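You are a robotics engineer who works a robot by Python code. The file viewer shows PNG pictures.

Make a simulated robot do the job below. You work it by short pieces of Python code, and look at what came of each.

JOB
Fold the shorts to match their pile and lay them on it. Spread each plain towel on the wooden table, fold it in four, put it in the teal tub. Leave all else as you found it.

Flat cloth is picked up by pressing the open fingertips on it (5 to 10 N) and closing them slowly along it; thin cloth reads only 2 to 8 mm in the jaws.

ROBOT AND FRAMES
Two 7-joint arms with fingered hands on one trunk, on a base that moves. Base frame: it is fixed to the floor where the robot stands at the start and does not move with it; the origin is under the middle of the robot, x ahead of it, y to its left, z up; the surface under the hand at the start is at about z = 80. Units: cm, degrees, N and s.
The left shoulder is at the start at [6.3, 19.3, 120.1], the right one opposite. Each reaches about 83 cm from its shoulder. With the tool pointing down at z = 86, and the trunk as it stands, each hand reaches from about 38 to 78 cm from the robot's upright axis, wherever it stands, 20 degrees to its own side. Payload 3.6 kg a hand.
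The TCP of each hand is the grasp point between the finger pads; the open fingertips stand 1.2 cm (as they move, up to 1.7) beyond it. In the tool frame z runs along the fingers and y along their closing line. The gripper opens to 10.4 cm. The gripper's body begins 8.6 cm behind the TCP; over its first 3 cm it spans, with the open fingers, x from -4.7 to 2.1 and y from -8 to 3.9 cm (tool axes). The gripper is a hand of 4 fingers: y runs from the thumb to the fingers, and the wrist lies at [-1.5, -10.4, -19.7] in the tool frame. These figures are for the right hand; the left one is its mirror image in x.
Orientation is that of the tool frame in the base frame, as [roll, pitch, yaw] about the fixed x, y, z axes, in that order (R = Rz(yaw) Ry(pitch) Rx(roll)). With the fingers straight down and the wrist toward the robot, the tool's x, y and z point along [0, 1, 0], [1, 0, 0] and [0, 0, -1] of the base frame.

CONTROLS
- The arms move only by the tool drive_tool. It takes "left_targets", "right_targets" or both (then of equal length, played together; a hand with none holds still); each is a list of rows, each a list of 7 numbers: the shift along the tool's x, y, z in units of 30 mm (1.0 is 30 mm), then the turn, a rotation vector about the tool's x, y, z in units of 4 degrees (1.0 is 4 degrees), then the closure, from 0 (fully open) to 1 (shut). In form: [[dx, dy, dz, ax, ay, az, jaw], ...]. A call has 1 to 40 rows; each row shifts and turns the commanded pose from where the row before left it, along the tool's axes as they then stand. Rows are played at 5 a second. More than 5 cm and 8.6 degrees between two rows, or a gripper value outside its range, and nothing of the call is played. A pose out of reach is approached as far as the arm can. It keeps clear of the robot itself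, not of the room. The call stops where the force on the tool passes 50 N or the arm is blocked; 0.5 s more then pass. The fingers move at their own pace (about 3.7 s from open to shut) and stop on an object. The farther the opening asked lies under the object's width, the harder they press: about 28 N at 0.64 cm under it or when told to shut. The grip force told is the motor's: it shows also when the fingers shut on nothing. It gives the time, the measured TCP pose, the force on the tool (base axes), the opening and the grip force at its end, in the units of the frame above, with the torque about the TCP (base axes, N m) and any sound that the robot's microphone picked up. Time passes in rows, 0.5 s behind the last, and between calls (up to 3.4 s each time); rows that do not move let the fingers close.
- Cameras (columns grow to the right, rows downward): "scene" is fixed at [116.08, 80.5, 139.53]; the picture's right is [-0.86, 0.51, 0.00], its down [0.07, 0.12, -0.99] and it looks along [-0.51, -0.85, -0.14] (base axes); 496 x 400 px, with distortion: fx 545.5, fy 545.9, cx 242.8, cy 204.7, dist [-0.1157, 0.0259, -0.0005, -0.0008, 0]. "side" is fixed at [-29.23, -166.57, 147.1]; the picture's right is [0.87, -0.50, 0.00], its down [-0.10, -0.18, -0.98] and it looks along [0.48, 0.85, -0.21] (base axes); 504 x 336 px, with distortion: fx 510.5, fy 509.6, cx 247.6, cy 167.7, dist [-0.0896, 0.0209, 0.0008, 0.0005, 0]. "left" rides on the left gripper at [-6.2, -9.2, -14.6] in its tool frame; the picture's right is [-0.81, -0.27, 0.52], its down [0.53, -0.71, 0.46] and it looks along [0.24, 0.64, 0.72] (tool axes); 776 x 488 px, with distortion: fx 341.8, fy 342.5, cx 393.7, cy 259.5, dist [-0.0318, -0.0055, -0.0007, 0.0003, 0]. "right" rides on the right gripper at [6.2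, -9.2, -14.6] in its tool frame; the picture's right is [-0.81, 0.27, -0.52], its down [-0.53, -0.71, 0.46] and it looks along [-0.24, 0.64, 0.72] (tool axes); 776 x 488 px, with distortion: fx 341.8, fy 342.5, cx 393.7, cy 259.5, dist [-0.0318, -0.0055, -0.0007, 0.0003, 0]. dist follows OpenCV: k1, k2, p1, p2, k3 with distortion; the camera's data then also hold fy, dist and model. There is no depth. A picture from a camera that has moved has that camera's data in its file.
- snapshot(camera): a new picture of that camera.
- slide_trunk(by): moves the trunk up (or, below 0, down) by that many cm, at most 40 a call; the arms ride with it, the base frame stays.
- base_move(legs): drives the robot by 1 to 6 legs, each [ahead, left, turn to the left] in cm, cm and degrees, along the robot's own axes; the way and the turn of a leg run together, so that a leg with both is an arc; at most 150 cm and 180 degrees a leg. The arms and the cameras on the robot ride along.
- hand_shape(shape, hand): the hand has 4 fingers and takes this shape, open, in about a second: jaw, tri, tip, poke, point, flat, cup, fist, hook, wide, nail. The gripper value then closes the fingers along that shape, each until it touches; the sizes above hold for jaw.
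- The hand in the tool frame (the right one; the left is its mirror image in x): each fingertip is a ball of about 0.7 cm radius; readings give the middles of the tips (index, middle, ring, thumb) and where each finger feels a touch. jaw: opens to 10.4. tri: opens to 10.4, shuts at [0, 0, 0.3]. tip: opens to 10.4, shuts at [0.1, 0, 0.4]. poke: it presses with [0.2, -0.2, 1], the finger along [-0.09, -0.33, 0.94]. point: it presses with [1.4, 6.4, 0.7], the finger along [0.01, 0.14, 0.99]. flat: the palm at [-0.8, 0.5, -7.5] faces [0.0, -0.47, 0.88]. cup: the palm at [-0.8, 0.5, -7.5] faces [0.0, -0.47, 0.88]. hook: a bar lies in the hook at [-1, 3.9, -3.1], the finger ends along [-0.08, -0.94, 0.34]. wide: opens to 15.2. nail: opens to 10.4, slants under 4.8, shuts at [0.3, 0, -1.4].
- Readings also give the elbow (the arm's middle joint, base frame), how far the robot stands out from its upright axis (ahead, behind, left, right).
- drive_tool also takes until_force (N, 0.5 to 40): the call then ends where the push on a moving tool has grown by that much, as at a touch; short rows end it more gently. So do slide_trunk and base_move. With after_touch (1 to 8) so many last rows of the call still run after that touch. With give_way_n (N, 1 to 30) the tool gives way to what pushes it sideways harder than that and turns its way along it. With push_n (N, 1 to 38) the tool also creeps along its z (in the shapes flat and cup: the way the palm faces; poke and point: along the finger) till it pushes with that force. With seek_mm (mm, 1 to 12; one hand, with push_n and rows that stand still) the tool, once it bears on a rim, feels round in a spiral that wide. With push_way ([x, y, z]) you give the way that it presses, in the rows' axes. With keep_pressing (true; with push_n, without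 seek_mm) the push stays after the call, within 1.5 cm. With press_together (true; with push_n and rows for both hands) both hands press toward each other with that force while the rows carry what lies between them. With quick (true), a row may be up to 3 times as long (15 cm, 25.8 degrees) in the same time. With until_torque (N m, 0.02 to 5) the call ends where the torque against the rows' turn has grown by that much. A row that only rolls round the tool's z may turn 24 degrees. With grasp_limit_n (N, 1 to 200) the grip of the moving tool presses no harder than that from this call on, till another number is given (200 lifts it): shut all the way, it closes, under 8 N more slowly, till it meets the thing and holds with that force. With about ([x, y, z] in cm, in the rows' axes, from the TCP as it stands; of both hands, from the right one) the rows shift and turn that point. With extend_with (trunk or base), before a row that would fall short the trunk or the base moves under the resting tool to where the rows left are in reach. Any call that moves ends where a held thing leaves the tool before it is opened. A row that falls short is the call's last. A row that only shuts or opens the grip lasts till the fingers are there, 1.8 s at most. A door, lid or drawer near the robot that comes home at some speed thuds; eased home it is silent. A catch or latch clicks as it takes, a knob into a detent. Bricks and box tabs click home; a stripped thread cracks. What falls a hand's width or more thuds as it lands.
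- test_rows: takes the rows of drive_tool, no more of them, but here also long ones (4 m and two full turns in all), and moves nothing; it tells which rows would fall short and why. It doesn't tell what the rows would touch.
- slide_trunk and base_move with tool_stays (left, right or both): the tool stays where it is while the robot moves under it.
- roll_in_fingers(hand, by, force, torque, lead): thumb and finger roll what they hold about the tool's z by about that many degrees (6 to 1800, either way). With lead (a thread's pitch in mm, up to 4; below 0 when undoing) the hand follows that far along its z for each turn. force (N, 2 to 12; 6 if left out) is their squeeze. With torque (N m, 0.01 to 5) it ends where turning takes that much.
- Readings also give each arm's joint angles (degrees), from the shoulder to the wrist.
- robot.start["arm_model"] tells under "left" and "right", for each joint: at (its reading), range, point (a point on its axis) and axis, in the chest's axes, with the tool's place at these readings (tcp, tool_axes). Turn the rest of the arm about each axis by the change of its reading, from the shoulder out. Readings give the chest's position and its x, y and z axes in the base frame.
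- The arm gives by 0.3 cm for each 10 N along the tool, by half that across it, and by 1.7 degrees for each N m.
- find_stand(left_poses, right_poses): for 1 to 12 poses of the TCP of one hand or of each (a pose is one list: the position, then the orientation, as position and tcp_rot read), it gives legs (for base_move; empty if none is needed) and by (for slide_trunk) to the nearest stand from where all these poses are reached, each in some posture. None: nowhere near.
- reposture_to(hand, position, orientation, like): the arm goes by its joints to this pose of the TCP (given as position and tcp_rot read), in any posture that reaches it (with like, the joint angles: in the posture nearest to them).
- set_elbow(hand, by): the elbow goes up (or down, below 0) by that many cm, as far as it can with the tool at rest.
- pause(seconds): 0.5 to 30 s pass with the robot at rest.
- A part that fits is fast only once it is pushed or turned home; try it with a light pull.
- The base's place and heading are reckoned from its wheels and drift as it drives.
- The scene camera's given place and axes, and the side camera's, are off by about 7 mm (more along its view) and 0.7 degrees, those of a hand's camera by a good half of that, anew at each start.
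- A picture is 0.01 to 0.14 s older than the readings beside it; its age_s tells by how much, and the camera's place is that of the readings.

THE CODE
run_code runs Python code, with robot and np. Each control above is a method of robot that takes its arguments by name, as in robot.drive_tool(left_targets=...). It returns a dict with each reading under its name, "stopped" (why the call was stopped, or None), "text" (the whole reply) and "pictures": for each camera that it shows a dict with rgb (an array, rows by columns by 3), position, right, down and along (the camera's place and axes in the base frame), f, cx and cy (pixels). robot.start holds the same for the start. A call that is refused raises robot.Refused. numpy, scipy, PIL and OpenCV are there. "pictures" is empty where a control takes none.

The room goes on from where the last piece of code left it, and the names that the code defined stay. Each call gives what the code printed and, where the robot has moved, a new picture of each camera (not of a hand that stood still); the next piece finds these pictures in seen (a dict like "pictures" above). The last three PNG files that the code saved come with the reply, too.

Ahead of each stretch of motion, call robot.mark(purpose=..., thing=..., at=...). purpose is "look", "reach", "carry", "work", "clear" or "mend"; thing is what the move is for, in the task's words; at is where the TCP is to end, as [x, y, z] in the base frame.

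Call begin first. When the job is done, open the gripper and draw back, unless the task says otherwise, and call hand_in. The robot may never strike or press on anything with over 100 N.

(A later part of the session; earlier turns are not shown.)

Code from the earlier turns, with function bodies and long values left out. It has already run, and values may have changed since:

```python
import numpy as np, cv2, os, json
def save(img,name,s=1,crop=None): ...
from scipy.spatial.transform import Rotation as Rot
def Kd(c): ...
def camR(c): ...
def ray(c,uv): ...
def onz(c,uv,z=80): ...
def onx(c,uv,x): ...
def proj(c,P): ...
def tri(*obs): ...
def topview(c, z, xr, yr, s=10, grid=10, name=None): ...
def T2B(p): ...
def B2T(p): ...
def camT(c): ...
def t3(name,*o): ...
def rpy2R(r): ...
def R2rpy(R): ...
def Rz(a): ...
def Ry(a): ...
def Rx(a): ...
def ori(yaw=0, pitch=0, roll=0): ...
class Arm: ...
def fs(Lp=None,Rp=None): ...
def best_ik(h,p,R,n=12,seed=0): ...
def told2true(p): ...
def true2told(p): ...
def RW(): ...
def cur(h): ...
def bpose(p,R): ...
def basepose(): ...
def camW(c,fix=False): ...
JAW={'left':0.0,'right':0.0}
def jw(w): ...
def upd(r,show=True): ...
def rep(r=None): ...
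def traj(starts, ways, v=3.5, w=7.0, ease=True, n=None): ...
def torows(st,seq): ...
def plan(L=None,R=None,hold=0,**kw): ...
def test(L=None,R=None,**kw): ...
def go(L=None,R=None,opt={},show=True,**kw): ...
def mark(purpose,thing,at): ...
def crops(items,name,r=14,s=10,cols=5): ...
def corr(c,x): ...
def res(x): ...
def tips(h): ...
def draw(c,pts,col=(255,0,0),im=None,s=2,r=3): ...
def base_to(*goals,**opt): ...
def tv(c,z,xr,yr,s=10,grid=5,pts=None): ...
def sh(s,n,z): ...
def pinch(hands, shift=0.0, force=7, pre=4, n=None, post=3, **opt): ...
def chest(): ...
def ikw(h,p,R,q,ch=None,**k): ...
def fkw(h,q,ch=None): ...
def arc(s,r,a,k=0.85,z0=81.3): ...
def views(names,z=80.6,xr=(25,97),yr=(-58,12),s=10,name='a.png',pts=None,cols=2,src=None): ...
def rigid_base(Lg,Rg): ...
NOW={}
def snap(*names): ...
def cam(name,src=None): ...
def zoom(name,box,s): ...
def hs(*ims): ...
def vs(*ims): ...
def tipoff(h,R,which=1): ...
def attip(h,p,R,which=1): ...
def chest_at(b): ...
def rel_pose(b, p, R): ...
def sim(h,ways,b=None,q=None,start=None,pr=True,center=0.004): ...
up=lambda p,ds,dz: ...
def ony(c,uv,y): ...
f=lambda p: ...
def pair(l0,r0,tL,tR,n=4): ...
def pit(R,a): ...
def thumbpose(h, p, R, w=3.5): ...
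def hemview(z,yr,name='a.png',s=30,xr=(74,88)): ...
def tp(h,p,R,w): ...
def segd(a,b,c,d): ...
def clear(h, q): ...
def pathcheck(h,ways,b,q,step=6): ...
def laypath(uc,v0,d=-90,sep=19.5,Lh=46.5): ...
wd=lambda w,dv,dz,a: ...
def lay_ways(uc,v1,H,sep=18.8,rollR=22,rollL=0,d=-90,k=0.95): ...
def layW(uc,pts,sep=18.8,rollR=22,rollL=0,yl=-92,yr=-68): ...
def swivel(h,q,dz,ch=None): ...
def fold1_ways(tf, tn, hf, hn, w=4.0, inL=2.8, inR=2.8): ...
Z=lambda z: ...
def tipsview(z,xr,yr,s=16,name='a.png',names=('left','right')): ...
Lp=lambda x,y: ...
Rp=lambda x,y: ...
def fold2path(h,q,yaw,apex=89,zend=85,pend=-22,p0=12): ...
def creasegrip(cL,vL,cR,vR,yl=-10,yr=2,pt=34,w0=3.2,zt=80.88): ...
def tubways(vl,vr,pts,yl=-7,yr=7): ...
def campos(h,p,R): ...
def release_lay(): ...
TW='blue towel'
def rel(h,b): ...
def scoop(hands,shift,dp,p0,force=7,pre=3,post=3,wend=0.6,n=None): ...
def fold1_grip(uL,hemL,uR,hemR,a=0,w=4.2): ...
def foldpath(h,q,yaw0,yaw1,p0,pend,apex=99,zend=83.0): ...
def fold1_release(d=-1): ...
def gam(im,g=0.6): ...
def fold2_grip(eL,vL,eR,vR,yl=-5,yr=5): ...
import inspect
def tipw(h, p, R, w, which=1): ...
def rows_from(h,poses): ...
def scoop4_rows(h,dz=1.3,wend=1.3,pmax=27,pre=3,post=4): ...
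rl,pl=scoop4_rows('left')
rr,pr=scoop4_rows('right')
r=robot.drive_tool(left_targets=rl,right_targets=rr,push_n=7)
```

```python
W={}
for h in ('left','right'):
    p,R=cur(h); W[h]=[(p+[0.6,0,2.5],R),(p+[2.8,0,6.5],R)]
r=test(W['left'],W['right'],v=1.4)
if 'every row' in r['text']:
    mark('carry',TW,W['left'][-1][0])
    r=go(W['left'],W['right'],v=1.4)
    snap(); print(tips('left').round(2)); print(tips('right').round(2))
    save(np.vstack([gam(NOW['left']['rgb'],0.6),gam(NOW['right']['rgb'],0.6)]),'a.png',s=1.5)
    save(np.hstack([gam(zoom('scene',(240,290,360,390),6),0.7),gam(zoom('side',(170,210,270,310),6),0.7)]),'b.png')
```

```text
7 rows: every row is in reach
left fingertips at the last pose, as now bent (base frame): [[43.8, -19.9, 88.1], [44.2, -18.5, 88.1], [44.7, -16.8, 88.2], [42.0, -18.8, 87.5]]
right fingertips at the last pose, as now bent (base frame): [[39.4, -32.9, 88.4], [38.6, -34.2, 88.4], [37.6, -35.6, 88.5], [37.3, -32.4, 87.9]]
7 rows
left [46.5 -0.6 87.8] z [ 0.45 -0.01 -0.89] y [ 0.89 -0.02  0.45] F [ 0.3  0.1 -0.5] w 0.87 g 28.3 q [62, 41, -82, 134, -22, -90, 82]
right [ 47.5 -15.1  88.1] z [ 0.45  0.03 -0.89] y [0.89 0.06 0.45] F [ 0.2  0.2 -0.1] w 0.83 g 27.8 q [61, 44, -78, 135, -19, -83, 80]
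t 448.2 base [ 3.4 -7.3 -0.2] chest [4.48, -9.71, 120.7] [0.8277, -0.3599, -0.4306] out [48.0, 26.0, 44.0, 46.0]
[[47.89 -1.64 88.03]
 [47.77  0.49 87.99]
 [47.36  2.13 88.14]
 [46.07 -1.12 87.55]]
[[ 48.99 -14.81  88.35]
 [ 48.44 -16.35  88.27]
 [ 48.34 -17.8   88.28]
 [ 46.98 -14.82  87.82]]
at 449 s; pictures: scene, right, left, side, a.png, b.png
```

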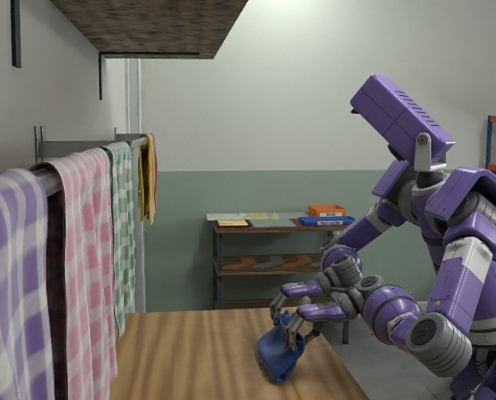

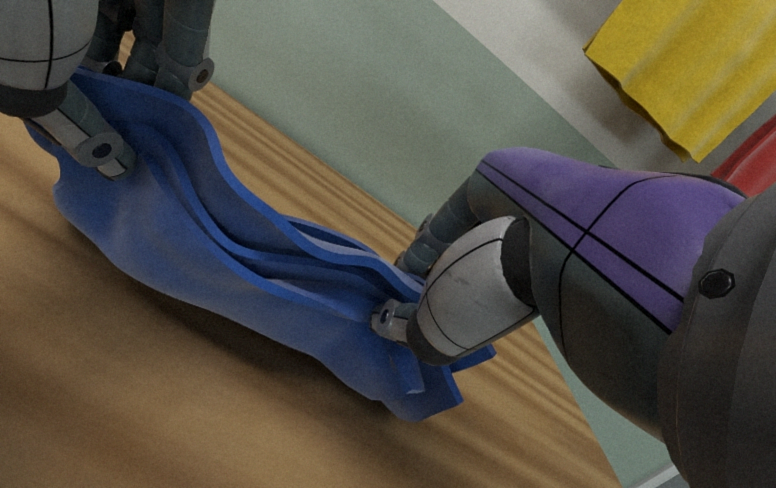

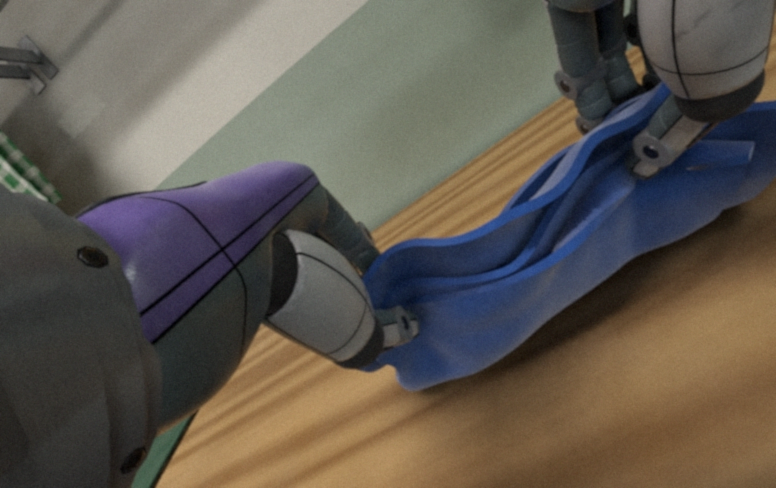

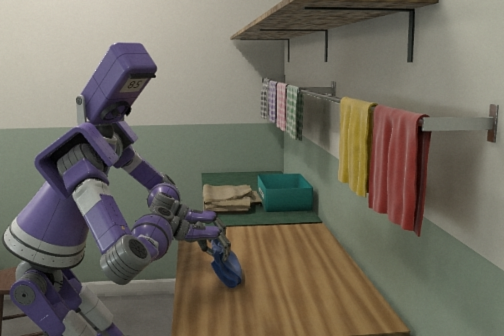

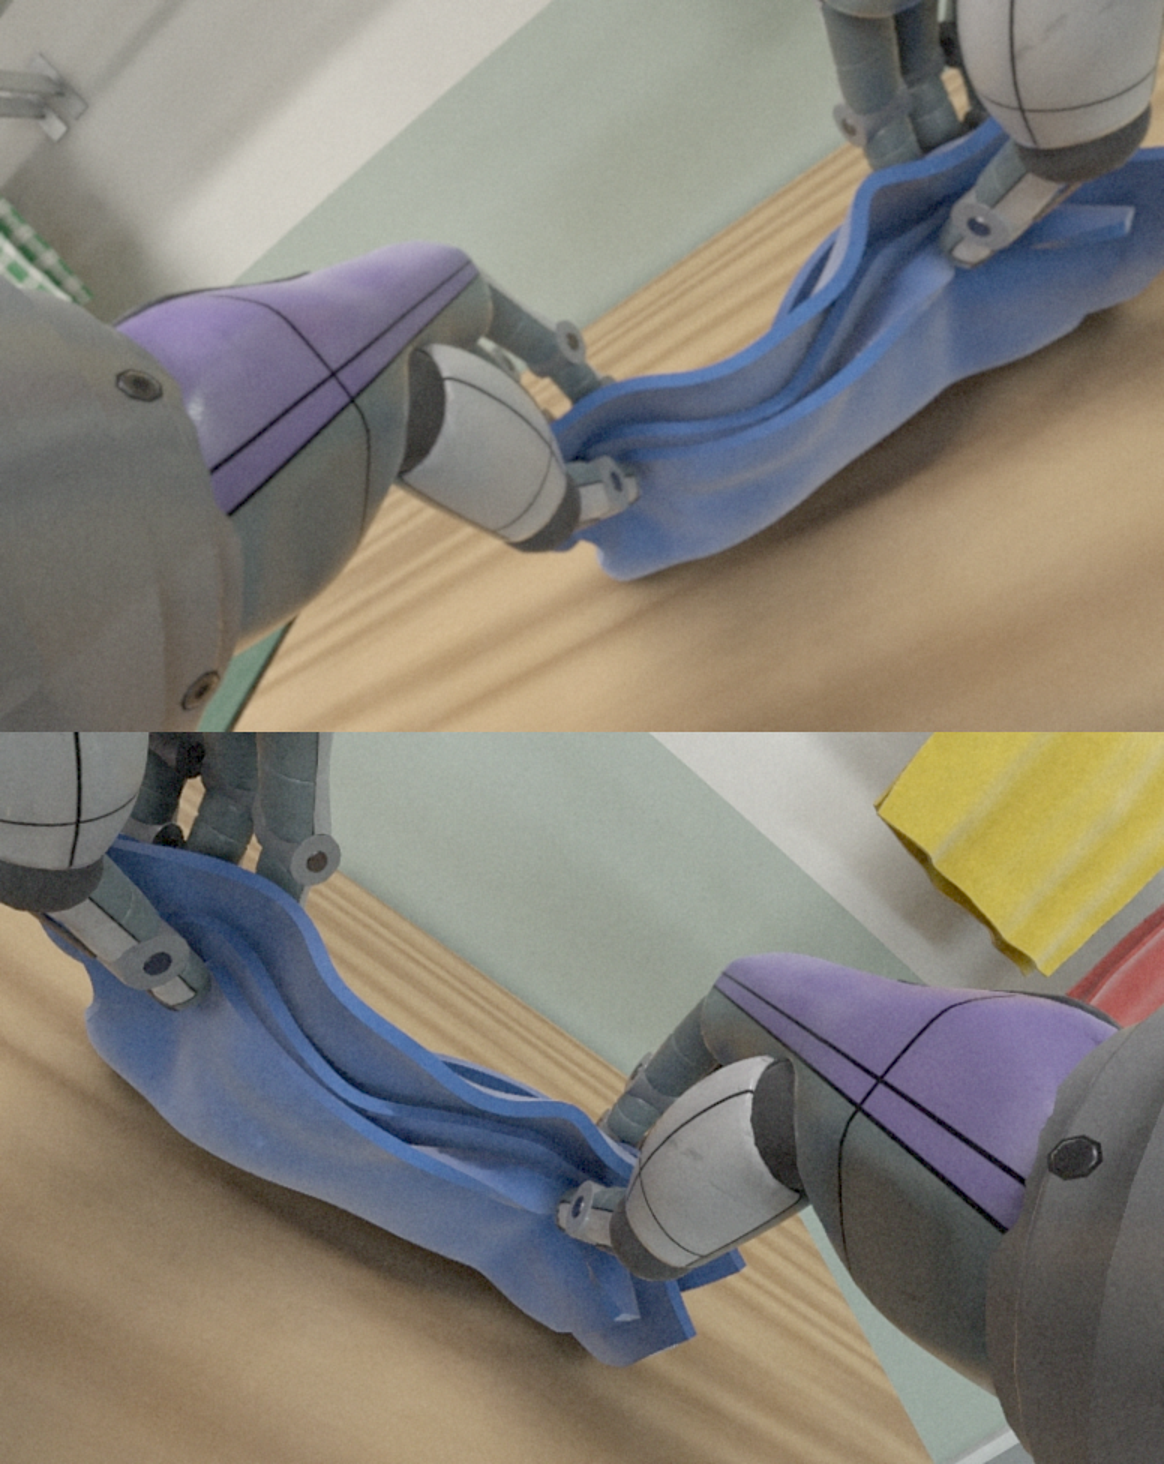

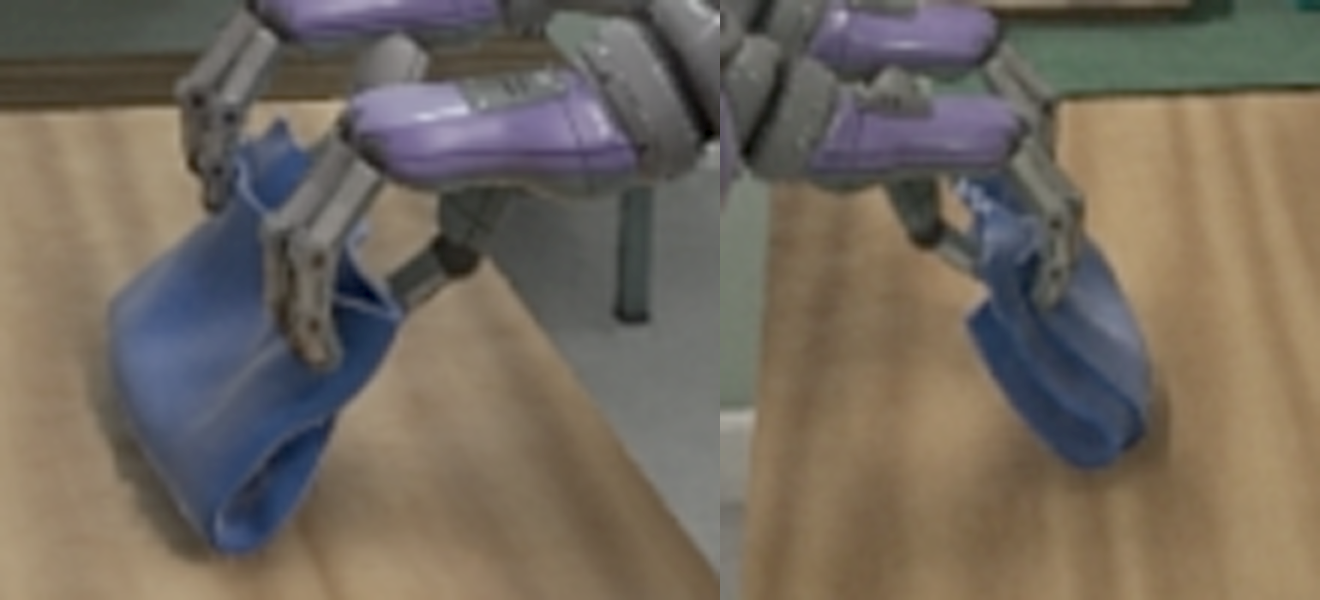

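```python
pL,RL_=cur('left'); pR,RR_=cur('right')
sep=14.7
L=[(pL+[3,0.5,5.5],ori(-2,28)),((55,8.5,101),ori(-3,35)),((57.4,4.1+sep/2,105),ori(-3,40))]
R=[(pR+[2.5,0.4,5.3],ori(4,28)),((55.2,8.5-sep,101),ori(4,35)),((57.4,4.1-sep/2,105),ori(4,40))]
r=test(L,R,v=2.4)
if 'every row' in r['text']:
    mark('carry',TW,(76,78.8,88))
    r=go(L,R,v=2.4)
    snap()
    save(np.vstack([gam(NOW['left']['rgb'],0.6),gam(NOW['right']['rgb'],0.6)]),'a.png',s=1.5)
```

```text
12 rows: every row is in reach
left fingertips at the last pose, as now bent (base frame): [[58.0, -13.5, 105.5], [58.6, -11.4, 105.4], [58.9, -9.8, 105.4], [56.7, -12.5, 104.5]]
right fingertips at the last pose, as now bent (base frame): [[53.0, -25.4, 105.3], [52.0, -26.9, 105.2], [50.8, -28.2, 105.1], [51.4, -24.9, 104.4]]
12 rows
left [ 57.4  11.5 105.1] z [ 0.64 -0.03 -0.76] y [ 0.76 -0.04  0.64] F [ 0.3  0.3 -0.6] w 0.41 g 27.9 q [77, 65, -62, 136, 1, -67, 78]
right [ 57.4  -3.3 105. ] z [ 0.64  0.04 -0.77] y [0.77 0.05 0.64] F [0.2 0.2 0.4] w 0.27 g 27.7 q [82, 18, -71, 121, -12, -94, 69]
t 452.9 base [ 3.4 -7.3 -0.2] chest [4.46, -9.71, 120.81] [0.8284, -0.3602, -0.429] out [57.0, 26.0, 53.0, 33.0]
at 453 s; pictures: scene, right, left, side, a.png
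```

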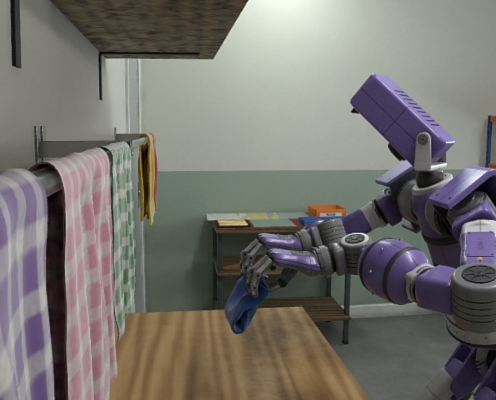

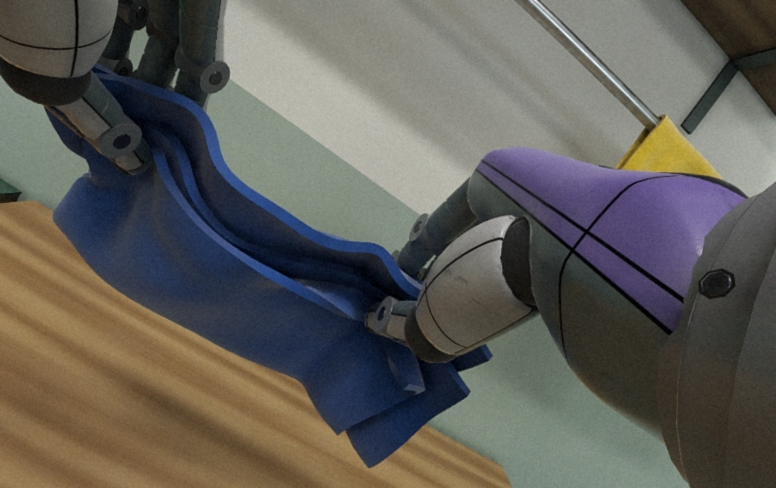

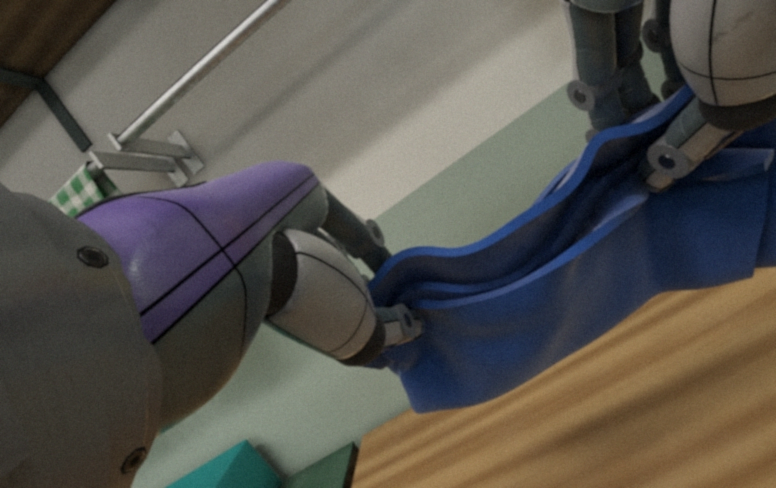

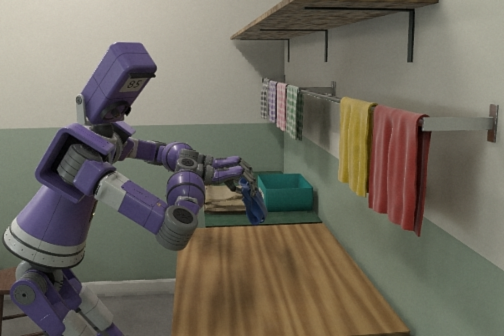

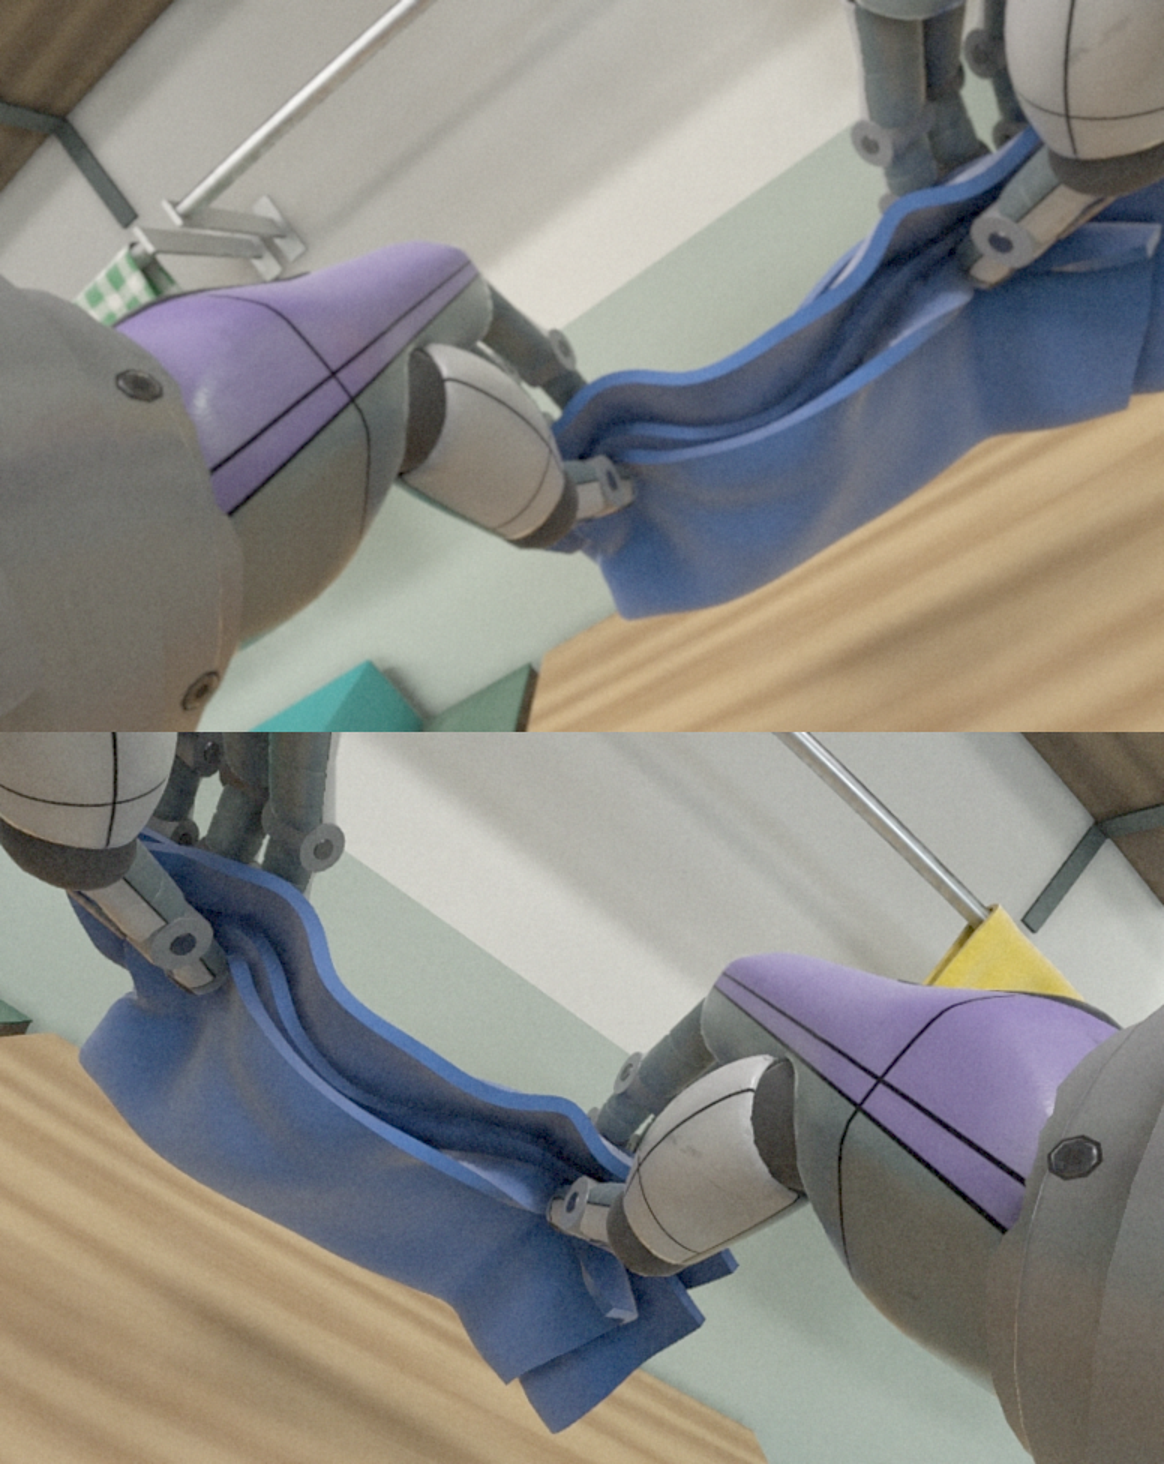

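```python
mark('carry',TW,(76,78.8,88))
r=base_to((8.6,55,0),(18,60.2,0))
snap()
save(np.vstack([gam(NOW['left']['rgb'],0.6),gam(NOW['right']['rgb'],0.6)]),'a.png',s=1.3)
views(('left','right','side','side'),z=92,xr=(60,96),yr=(48,94),s=14,name='b.png',pts=np.vstack([tips('left'),tips('right')]))
```

```text
left [ 72.2  80.5 105. ] z [ 0.64 -0.02 -0.76] y [ 0.76 -0.03  0.64] F [ 0.8  0.4 -0.6] w 0.32 g 28.2 q [77, 65, -62, 136, 0, -67, 78]
right [ 72.3  65.7 104.9] z [ 0.64  0.05 -0.77] y [0.76 0.06 0.64] F [0.2 0.4 0.2] w 0.27 g 27.7 q [82, 18, -71, 121, -12, -94, 69]
t 460.5 base [18.3 61.4  0.3] chest [45.22, 47.4, 120.81] [0.8316, -0.352, -0.4296] out [57.0, 26.0, 53.0, 33.0]
at 461 s; pictures: scene, right, left, side, a.png, b.png
```

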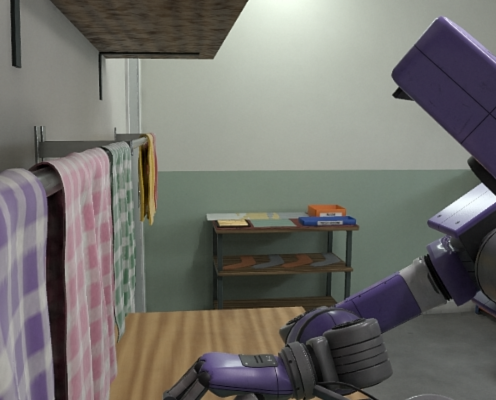

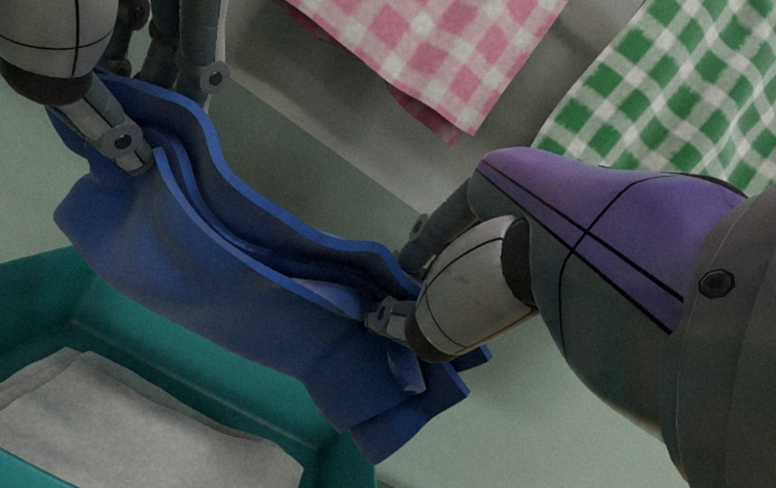

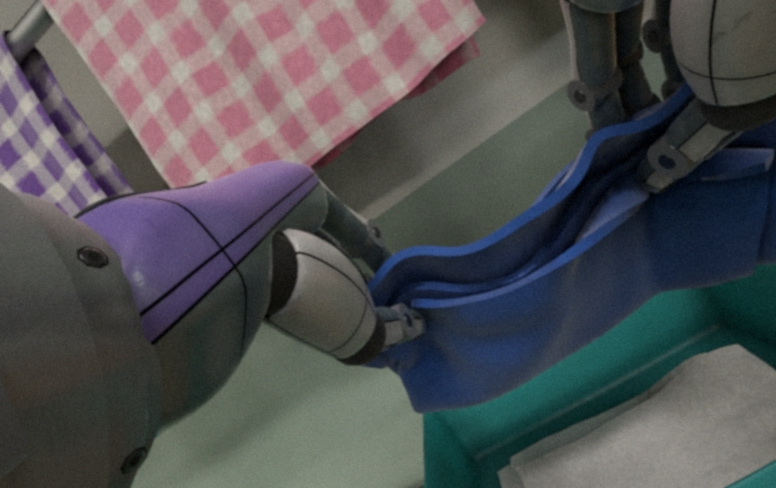

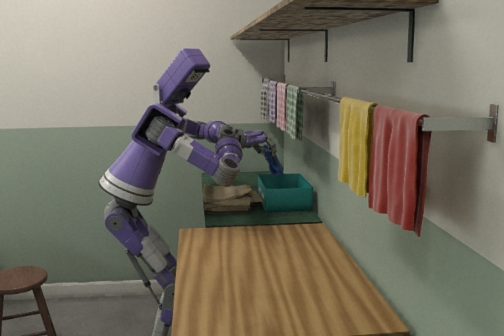

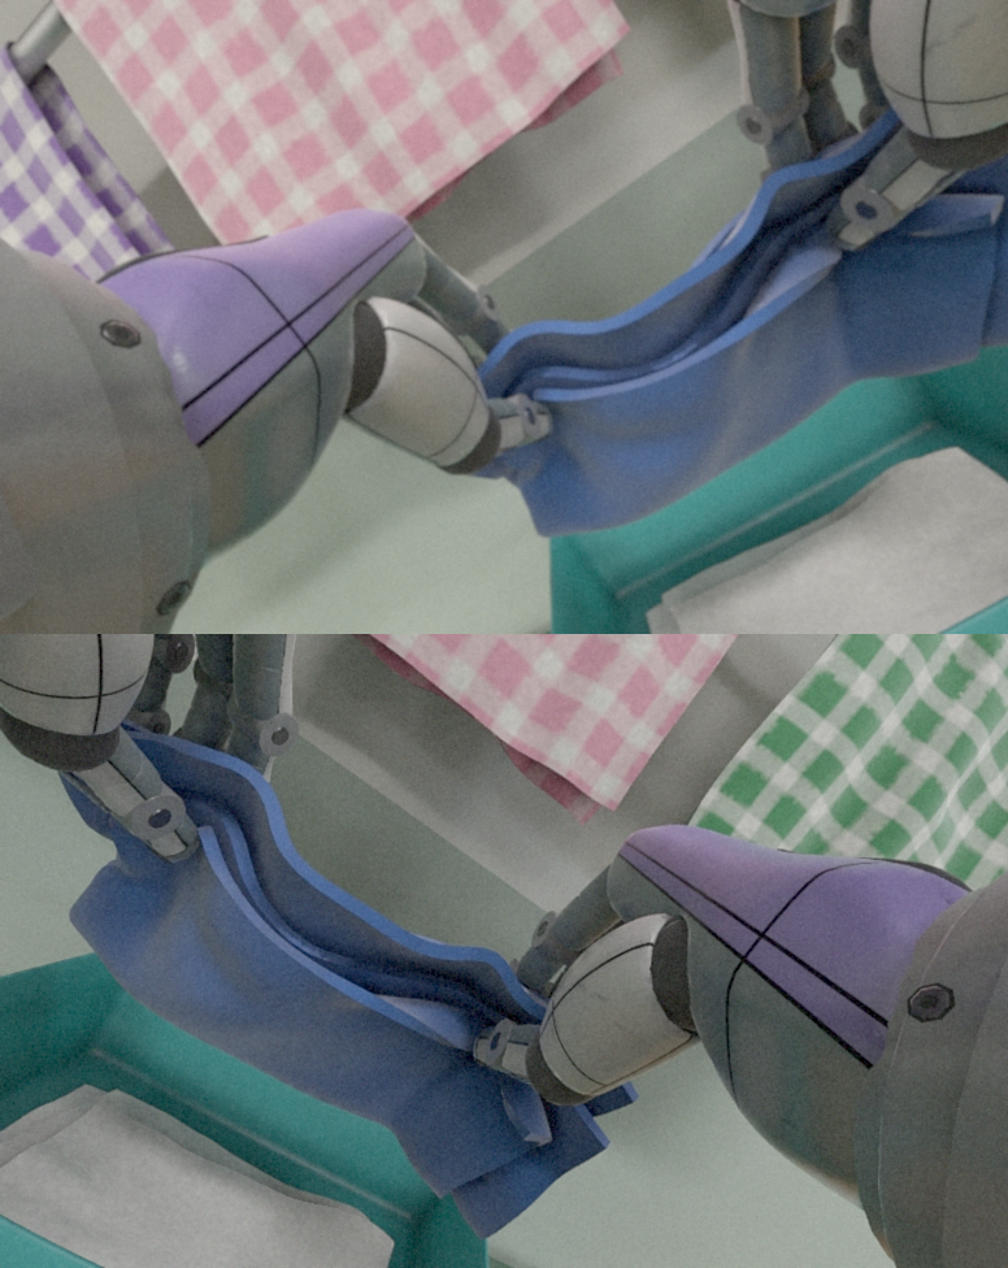

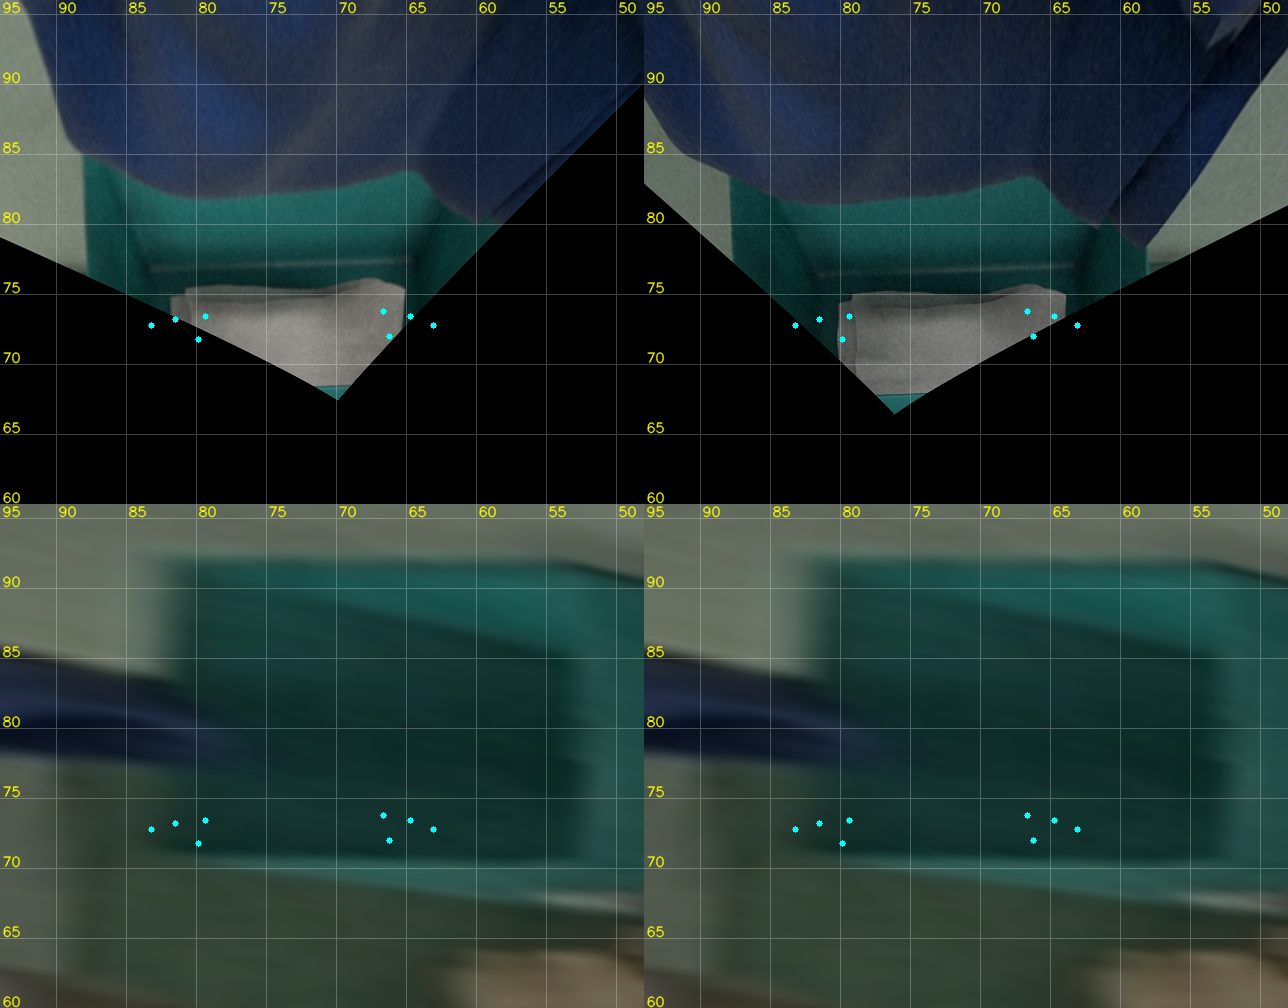

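```python
views(('left','right'),z=84,xr=(66,96),yr=(52,92),s=17,name='b.png')
views(('left','right'),z=81,xr=(66,96),yr=(52,92),s=17,name='c.png')
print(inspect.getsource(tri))
print('packet left-bottom',tri(('left',(414,410)),('right',(55,217))))
print('packet right-bottom L1',tri(('left',(753,275)),('right',(340,433))))
print('white far right corner',tri(('left',(739,346)),('right',(303,468))))
print('white far left corner',tri(('left',(511,459)),('right',(86,352))), tri(('left',(498,471)),('right',(67,348))))
print('tub far right floor corner',tri(('left',(718,325)),('right',(318,452))))
print('tub far left floor corner',tri(('left',(476,458)),('right',(72,322))))
```

```text
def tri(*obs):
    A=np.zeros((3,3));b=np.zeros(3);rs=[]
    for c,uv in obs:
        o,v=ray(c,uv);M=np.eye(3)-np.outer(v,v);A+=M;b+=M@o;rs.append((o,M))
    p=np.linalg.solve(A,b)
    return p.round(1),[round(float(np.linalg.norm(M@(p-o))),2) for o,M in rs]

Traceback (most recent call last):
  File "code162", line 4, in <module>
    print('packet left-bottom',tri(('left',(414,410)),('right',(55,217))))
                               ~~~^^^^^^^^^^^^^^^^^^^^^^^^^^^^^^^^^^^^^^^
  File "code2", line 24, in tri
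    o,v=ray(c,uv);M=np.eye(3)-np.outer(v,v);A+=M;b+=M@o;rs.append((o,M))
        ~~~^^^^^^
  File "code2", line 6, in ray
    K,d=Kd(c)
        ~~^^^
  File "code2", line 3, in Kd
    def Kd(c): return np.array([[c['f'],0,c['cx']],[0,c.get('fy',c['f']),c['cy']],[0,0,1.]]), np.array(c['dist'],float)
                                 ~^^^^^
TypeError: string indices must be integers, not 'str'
at 461 s; pictures: b.png, c.png
```

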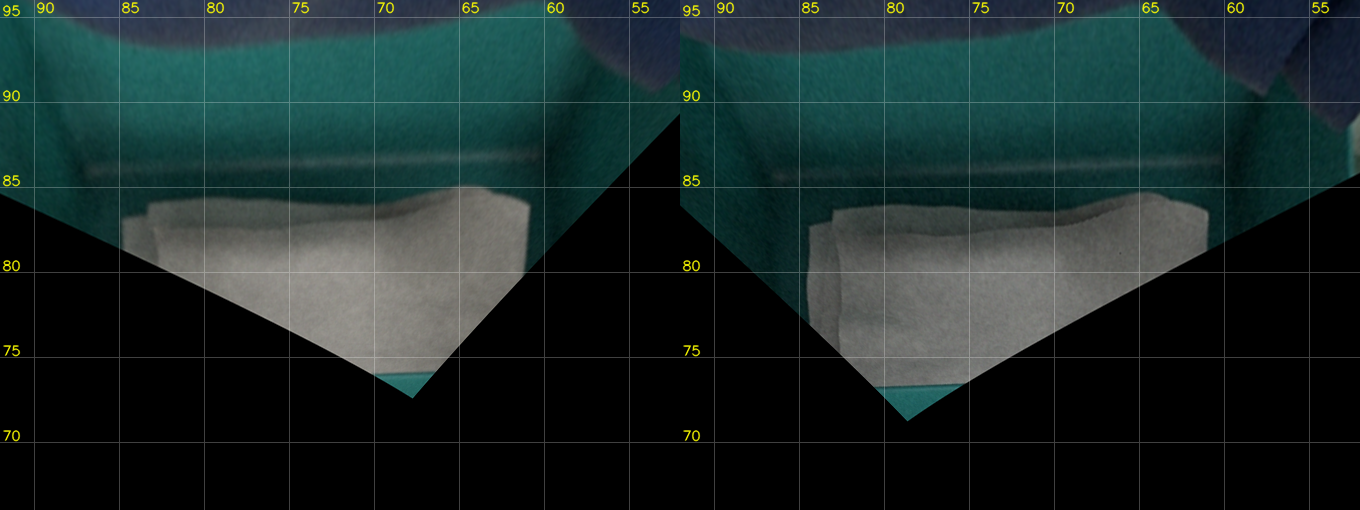

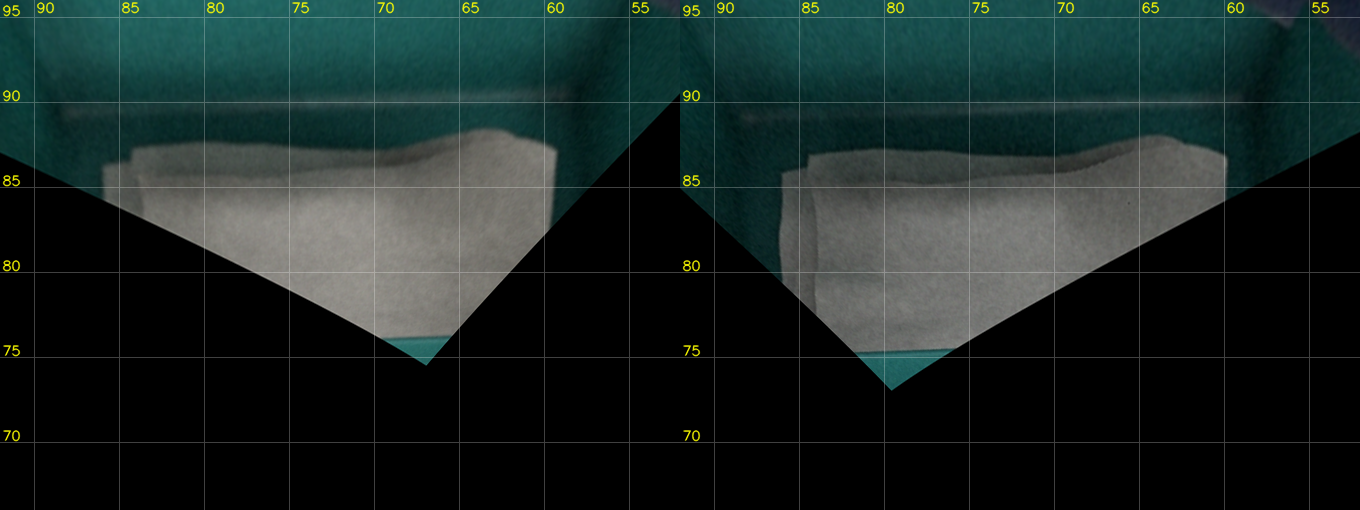

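```python
T2=lambda a,b: tri((cam('left'),a),(cam('right'),b))
print('packet left-bottom',T2((414,410),(55,217)))
print('packet right-bottom L1',T2((753,275),(340,433)))
print('white far right corner',T2((739,346),(303,468)))
print('white far left corner',T2((511,459),(86,352)), T2((498,471),(67,348)))
print('tub far right floor corner',T2((718,325),(318,452)))
print('tub far left floor corner',T2((476,458),(72,322)))
for px in ((369,467),(469,393),(492,358)):
    o,d=ray(cam('right'),px); print([ (o+d*(u-o[0])/d[0]).round(1) for u in (72,75,78)])
save(np.hstack([gam(zoom('side',(230,120,330,220),8),0.7)]),'b.png')
```

```text
packet left-bottom (array([74.9, 84. , 98.6]), [0.2, 0.2])
packet right-bottom L1 (array([73. , 64.1, 97.2]), [0.08, 0.08])
white far right corner (array([83.5, 61. , 84. ]), [0.01, 0.01])
white far left corner (array([83.9, 83.2, 83.7]), [0.17, 0.17]) (array([85.5, 85.6, 81.5]), [0.18, 0.18])
tub far right floor corner (array([90.7, 58.3, 80.5]), [0.19, 0.19])
tub far left floor corner (array([88.6, 87.9, 81.4]), [0.13, 0.13])
[array([72. , 61.8, 96.8]), array([75. , 60.2, 94.4]), array([78. , 58.6, 92. ])]
[array([ 72. ,  59.9, 103.8]), array([ 75. ,  58. , 102.7]), array([ 78. ,  56. , 101.5])]
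[array([ 72. ,  60.2, 106.2]), array([ 75. ,  58.3, 105.5]), array([ 78. ,  56.4, 104.8])]
at 461 s; pictures: b.png
```

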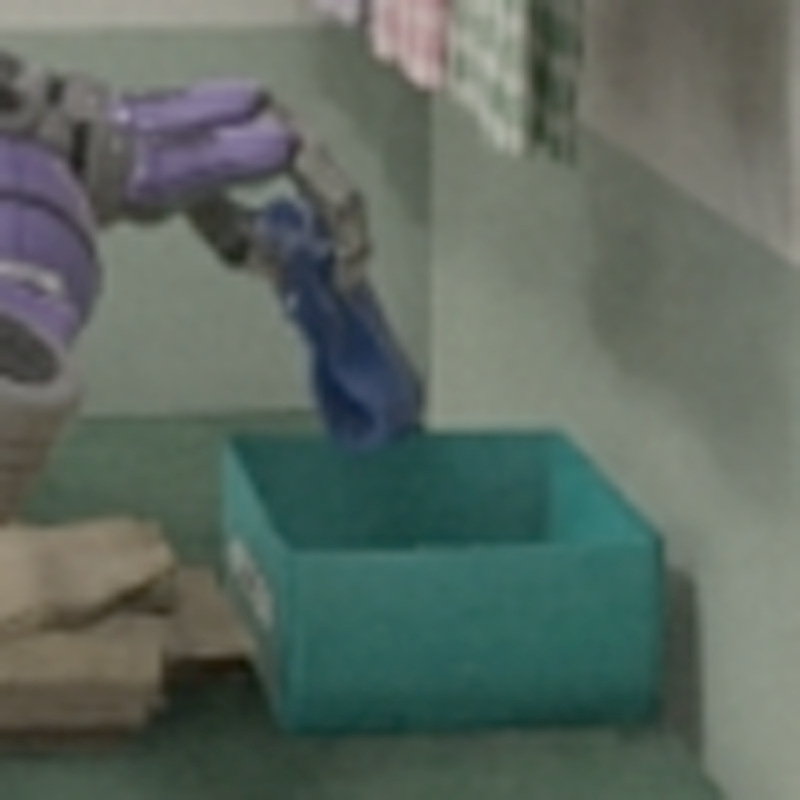

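```python
L,R=tubways(81.3,66.6,[(76.5,102.5,41),(80.5,97.5,36),(82.3,93.3,30),(81.8,90.8,26),(80.3,88.2,17),(78.3,86.3,7)],yl=-2,yr=5)
r=test(L,R,v=1.7,w=4)
if 'every row' in r['text']:
    mark('carry',TW,L[-1][0])
    r=go(L,R,v=1.7,w=4)
    snap()
    save(np.vstack([gam(NOW['left']['rgb'],0.6),gam(NOW['right']['rgb'],0.6)]),'a.png',s=1.3)
    save(np.hstack([gam(zoom('side',(230,120,330,220),8),0.7)]),'b.png')
```

```text
18 rows: every row is in reach
left fingertips at the last pose, as now bent (base frame): [[104.7, 42.4, 86.0], [105.3, 44.4, 86.1], [105.6, 46.2, 86.3], [103.1, 43.6, 86.1]]
right fingertips at the last pose, as now bent (base frame): [[99.8, 30.7, 85.9], [98.7, 29.2, 86.1], [97.6, 27.7, 86.4], [97.9, 31.1, 86.2]]
18 rows
left [78.3 81.3 86.3] z [ 0.12 -0.   -0.99] y [ 0.99 -0.04  0.12] F [0.8 0.4 0.1] w 0.36 g 28.1 q [84, 49, -74, 98, 32, -56, 58]
right [78.3 66.6 86.4] z [ 0.12  0.01 -0.99] y [0.99 0.08 0.12] F [ 0.6 -0.3  0. ] w 0.19 g 28.2 q [81, 11, -70, 83, 16, -74, 62]
t 465.3 base [18.3 61.4  0.3] chest [45.16, 47.39, 120.79] [0.8318, -0.352, -0.4292] out [65.0, 26.0, 48.0, 29.0]
at 465 s; pictures: scene, right, left, side, a.png, b.png
```

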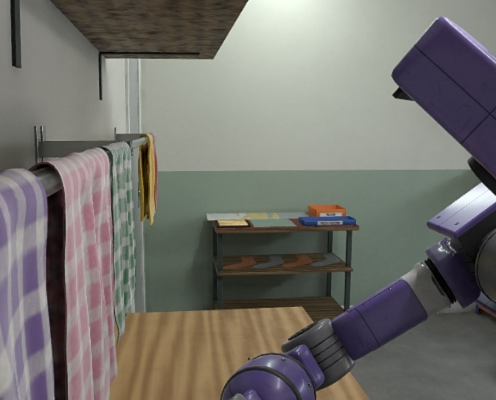

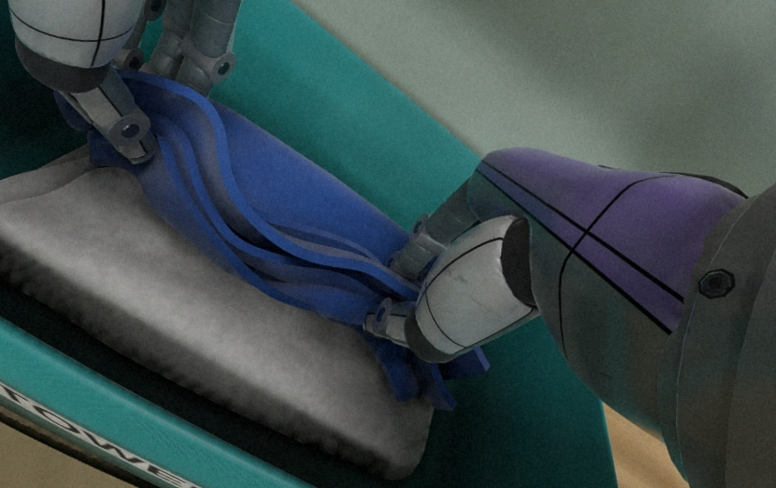

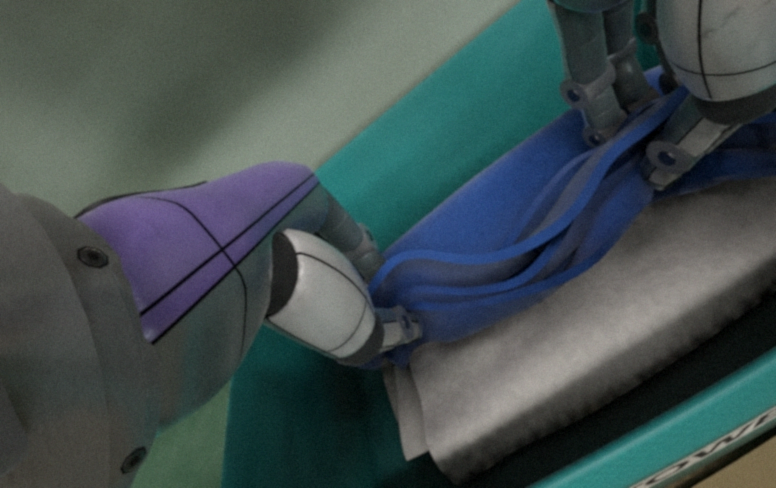

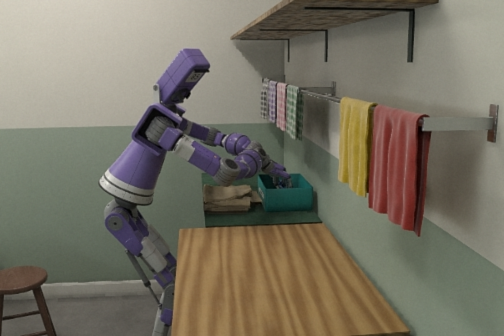

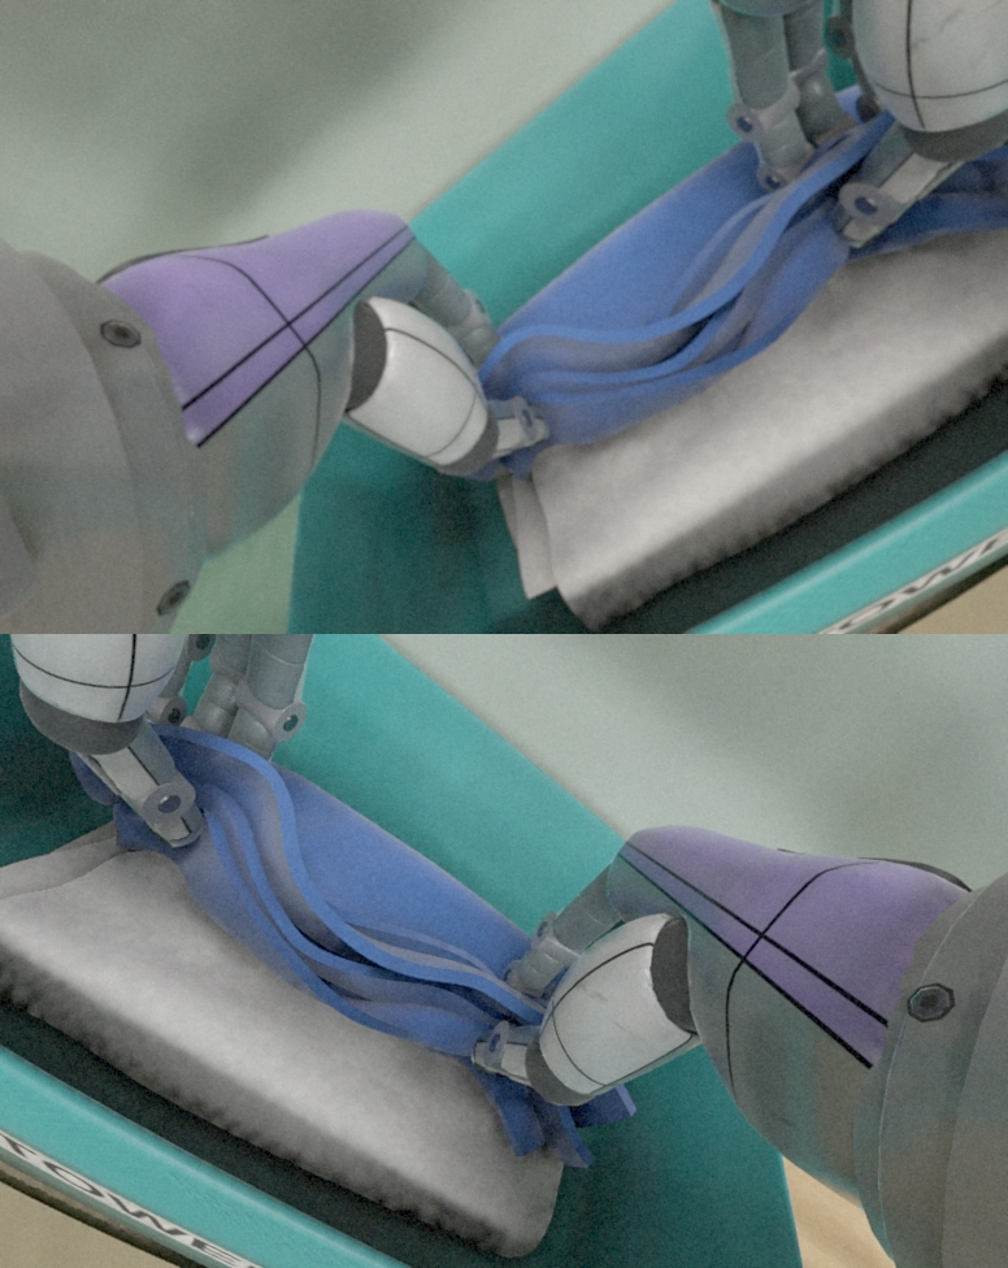

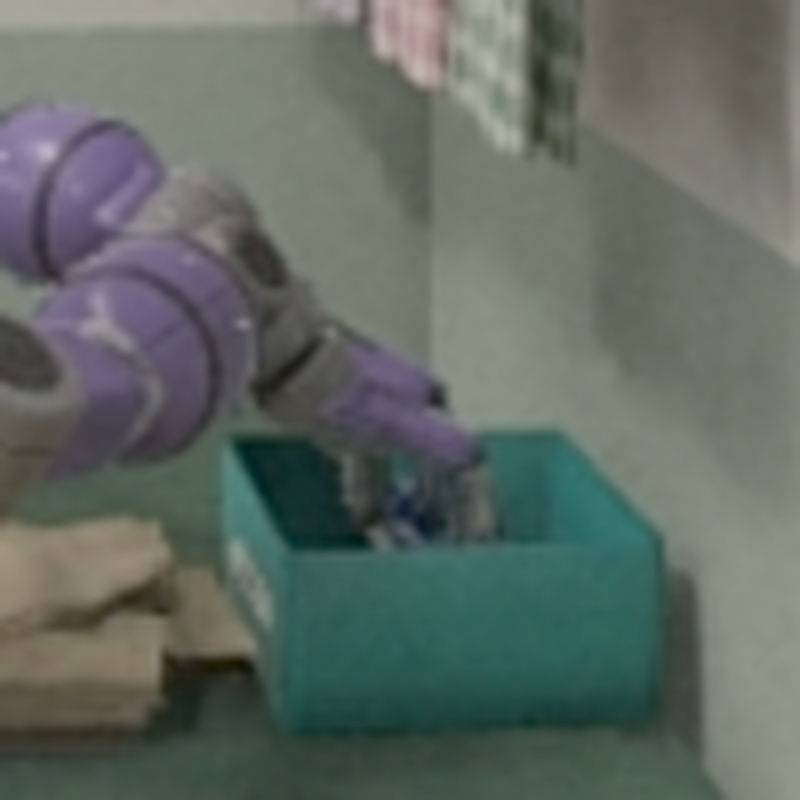

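```python
views(('left','right'),z=84.5,xr=(64,96),yr=(52,92),s=17,name='b.png',pts=np.vstack([tips('left'),tips('right')]))
views(('left','right'),z=86.5,xr=(64,96),yr=(52,92),s=17,name='c.png',pts=np.vstack([tips('left'),tips('right')]))
views(('left','right'),z=92,xr=(60,92),yr=(52,92),s=17,name='a.png')
```

```text
at 465 s; pictures: b.png, c.png, a.png
```

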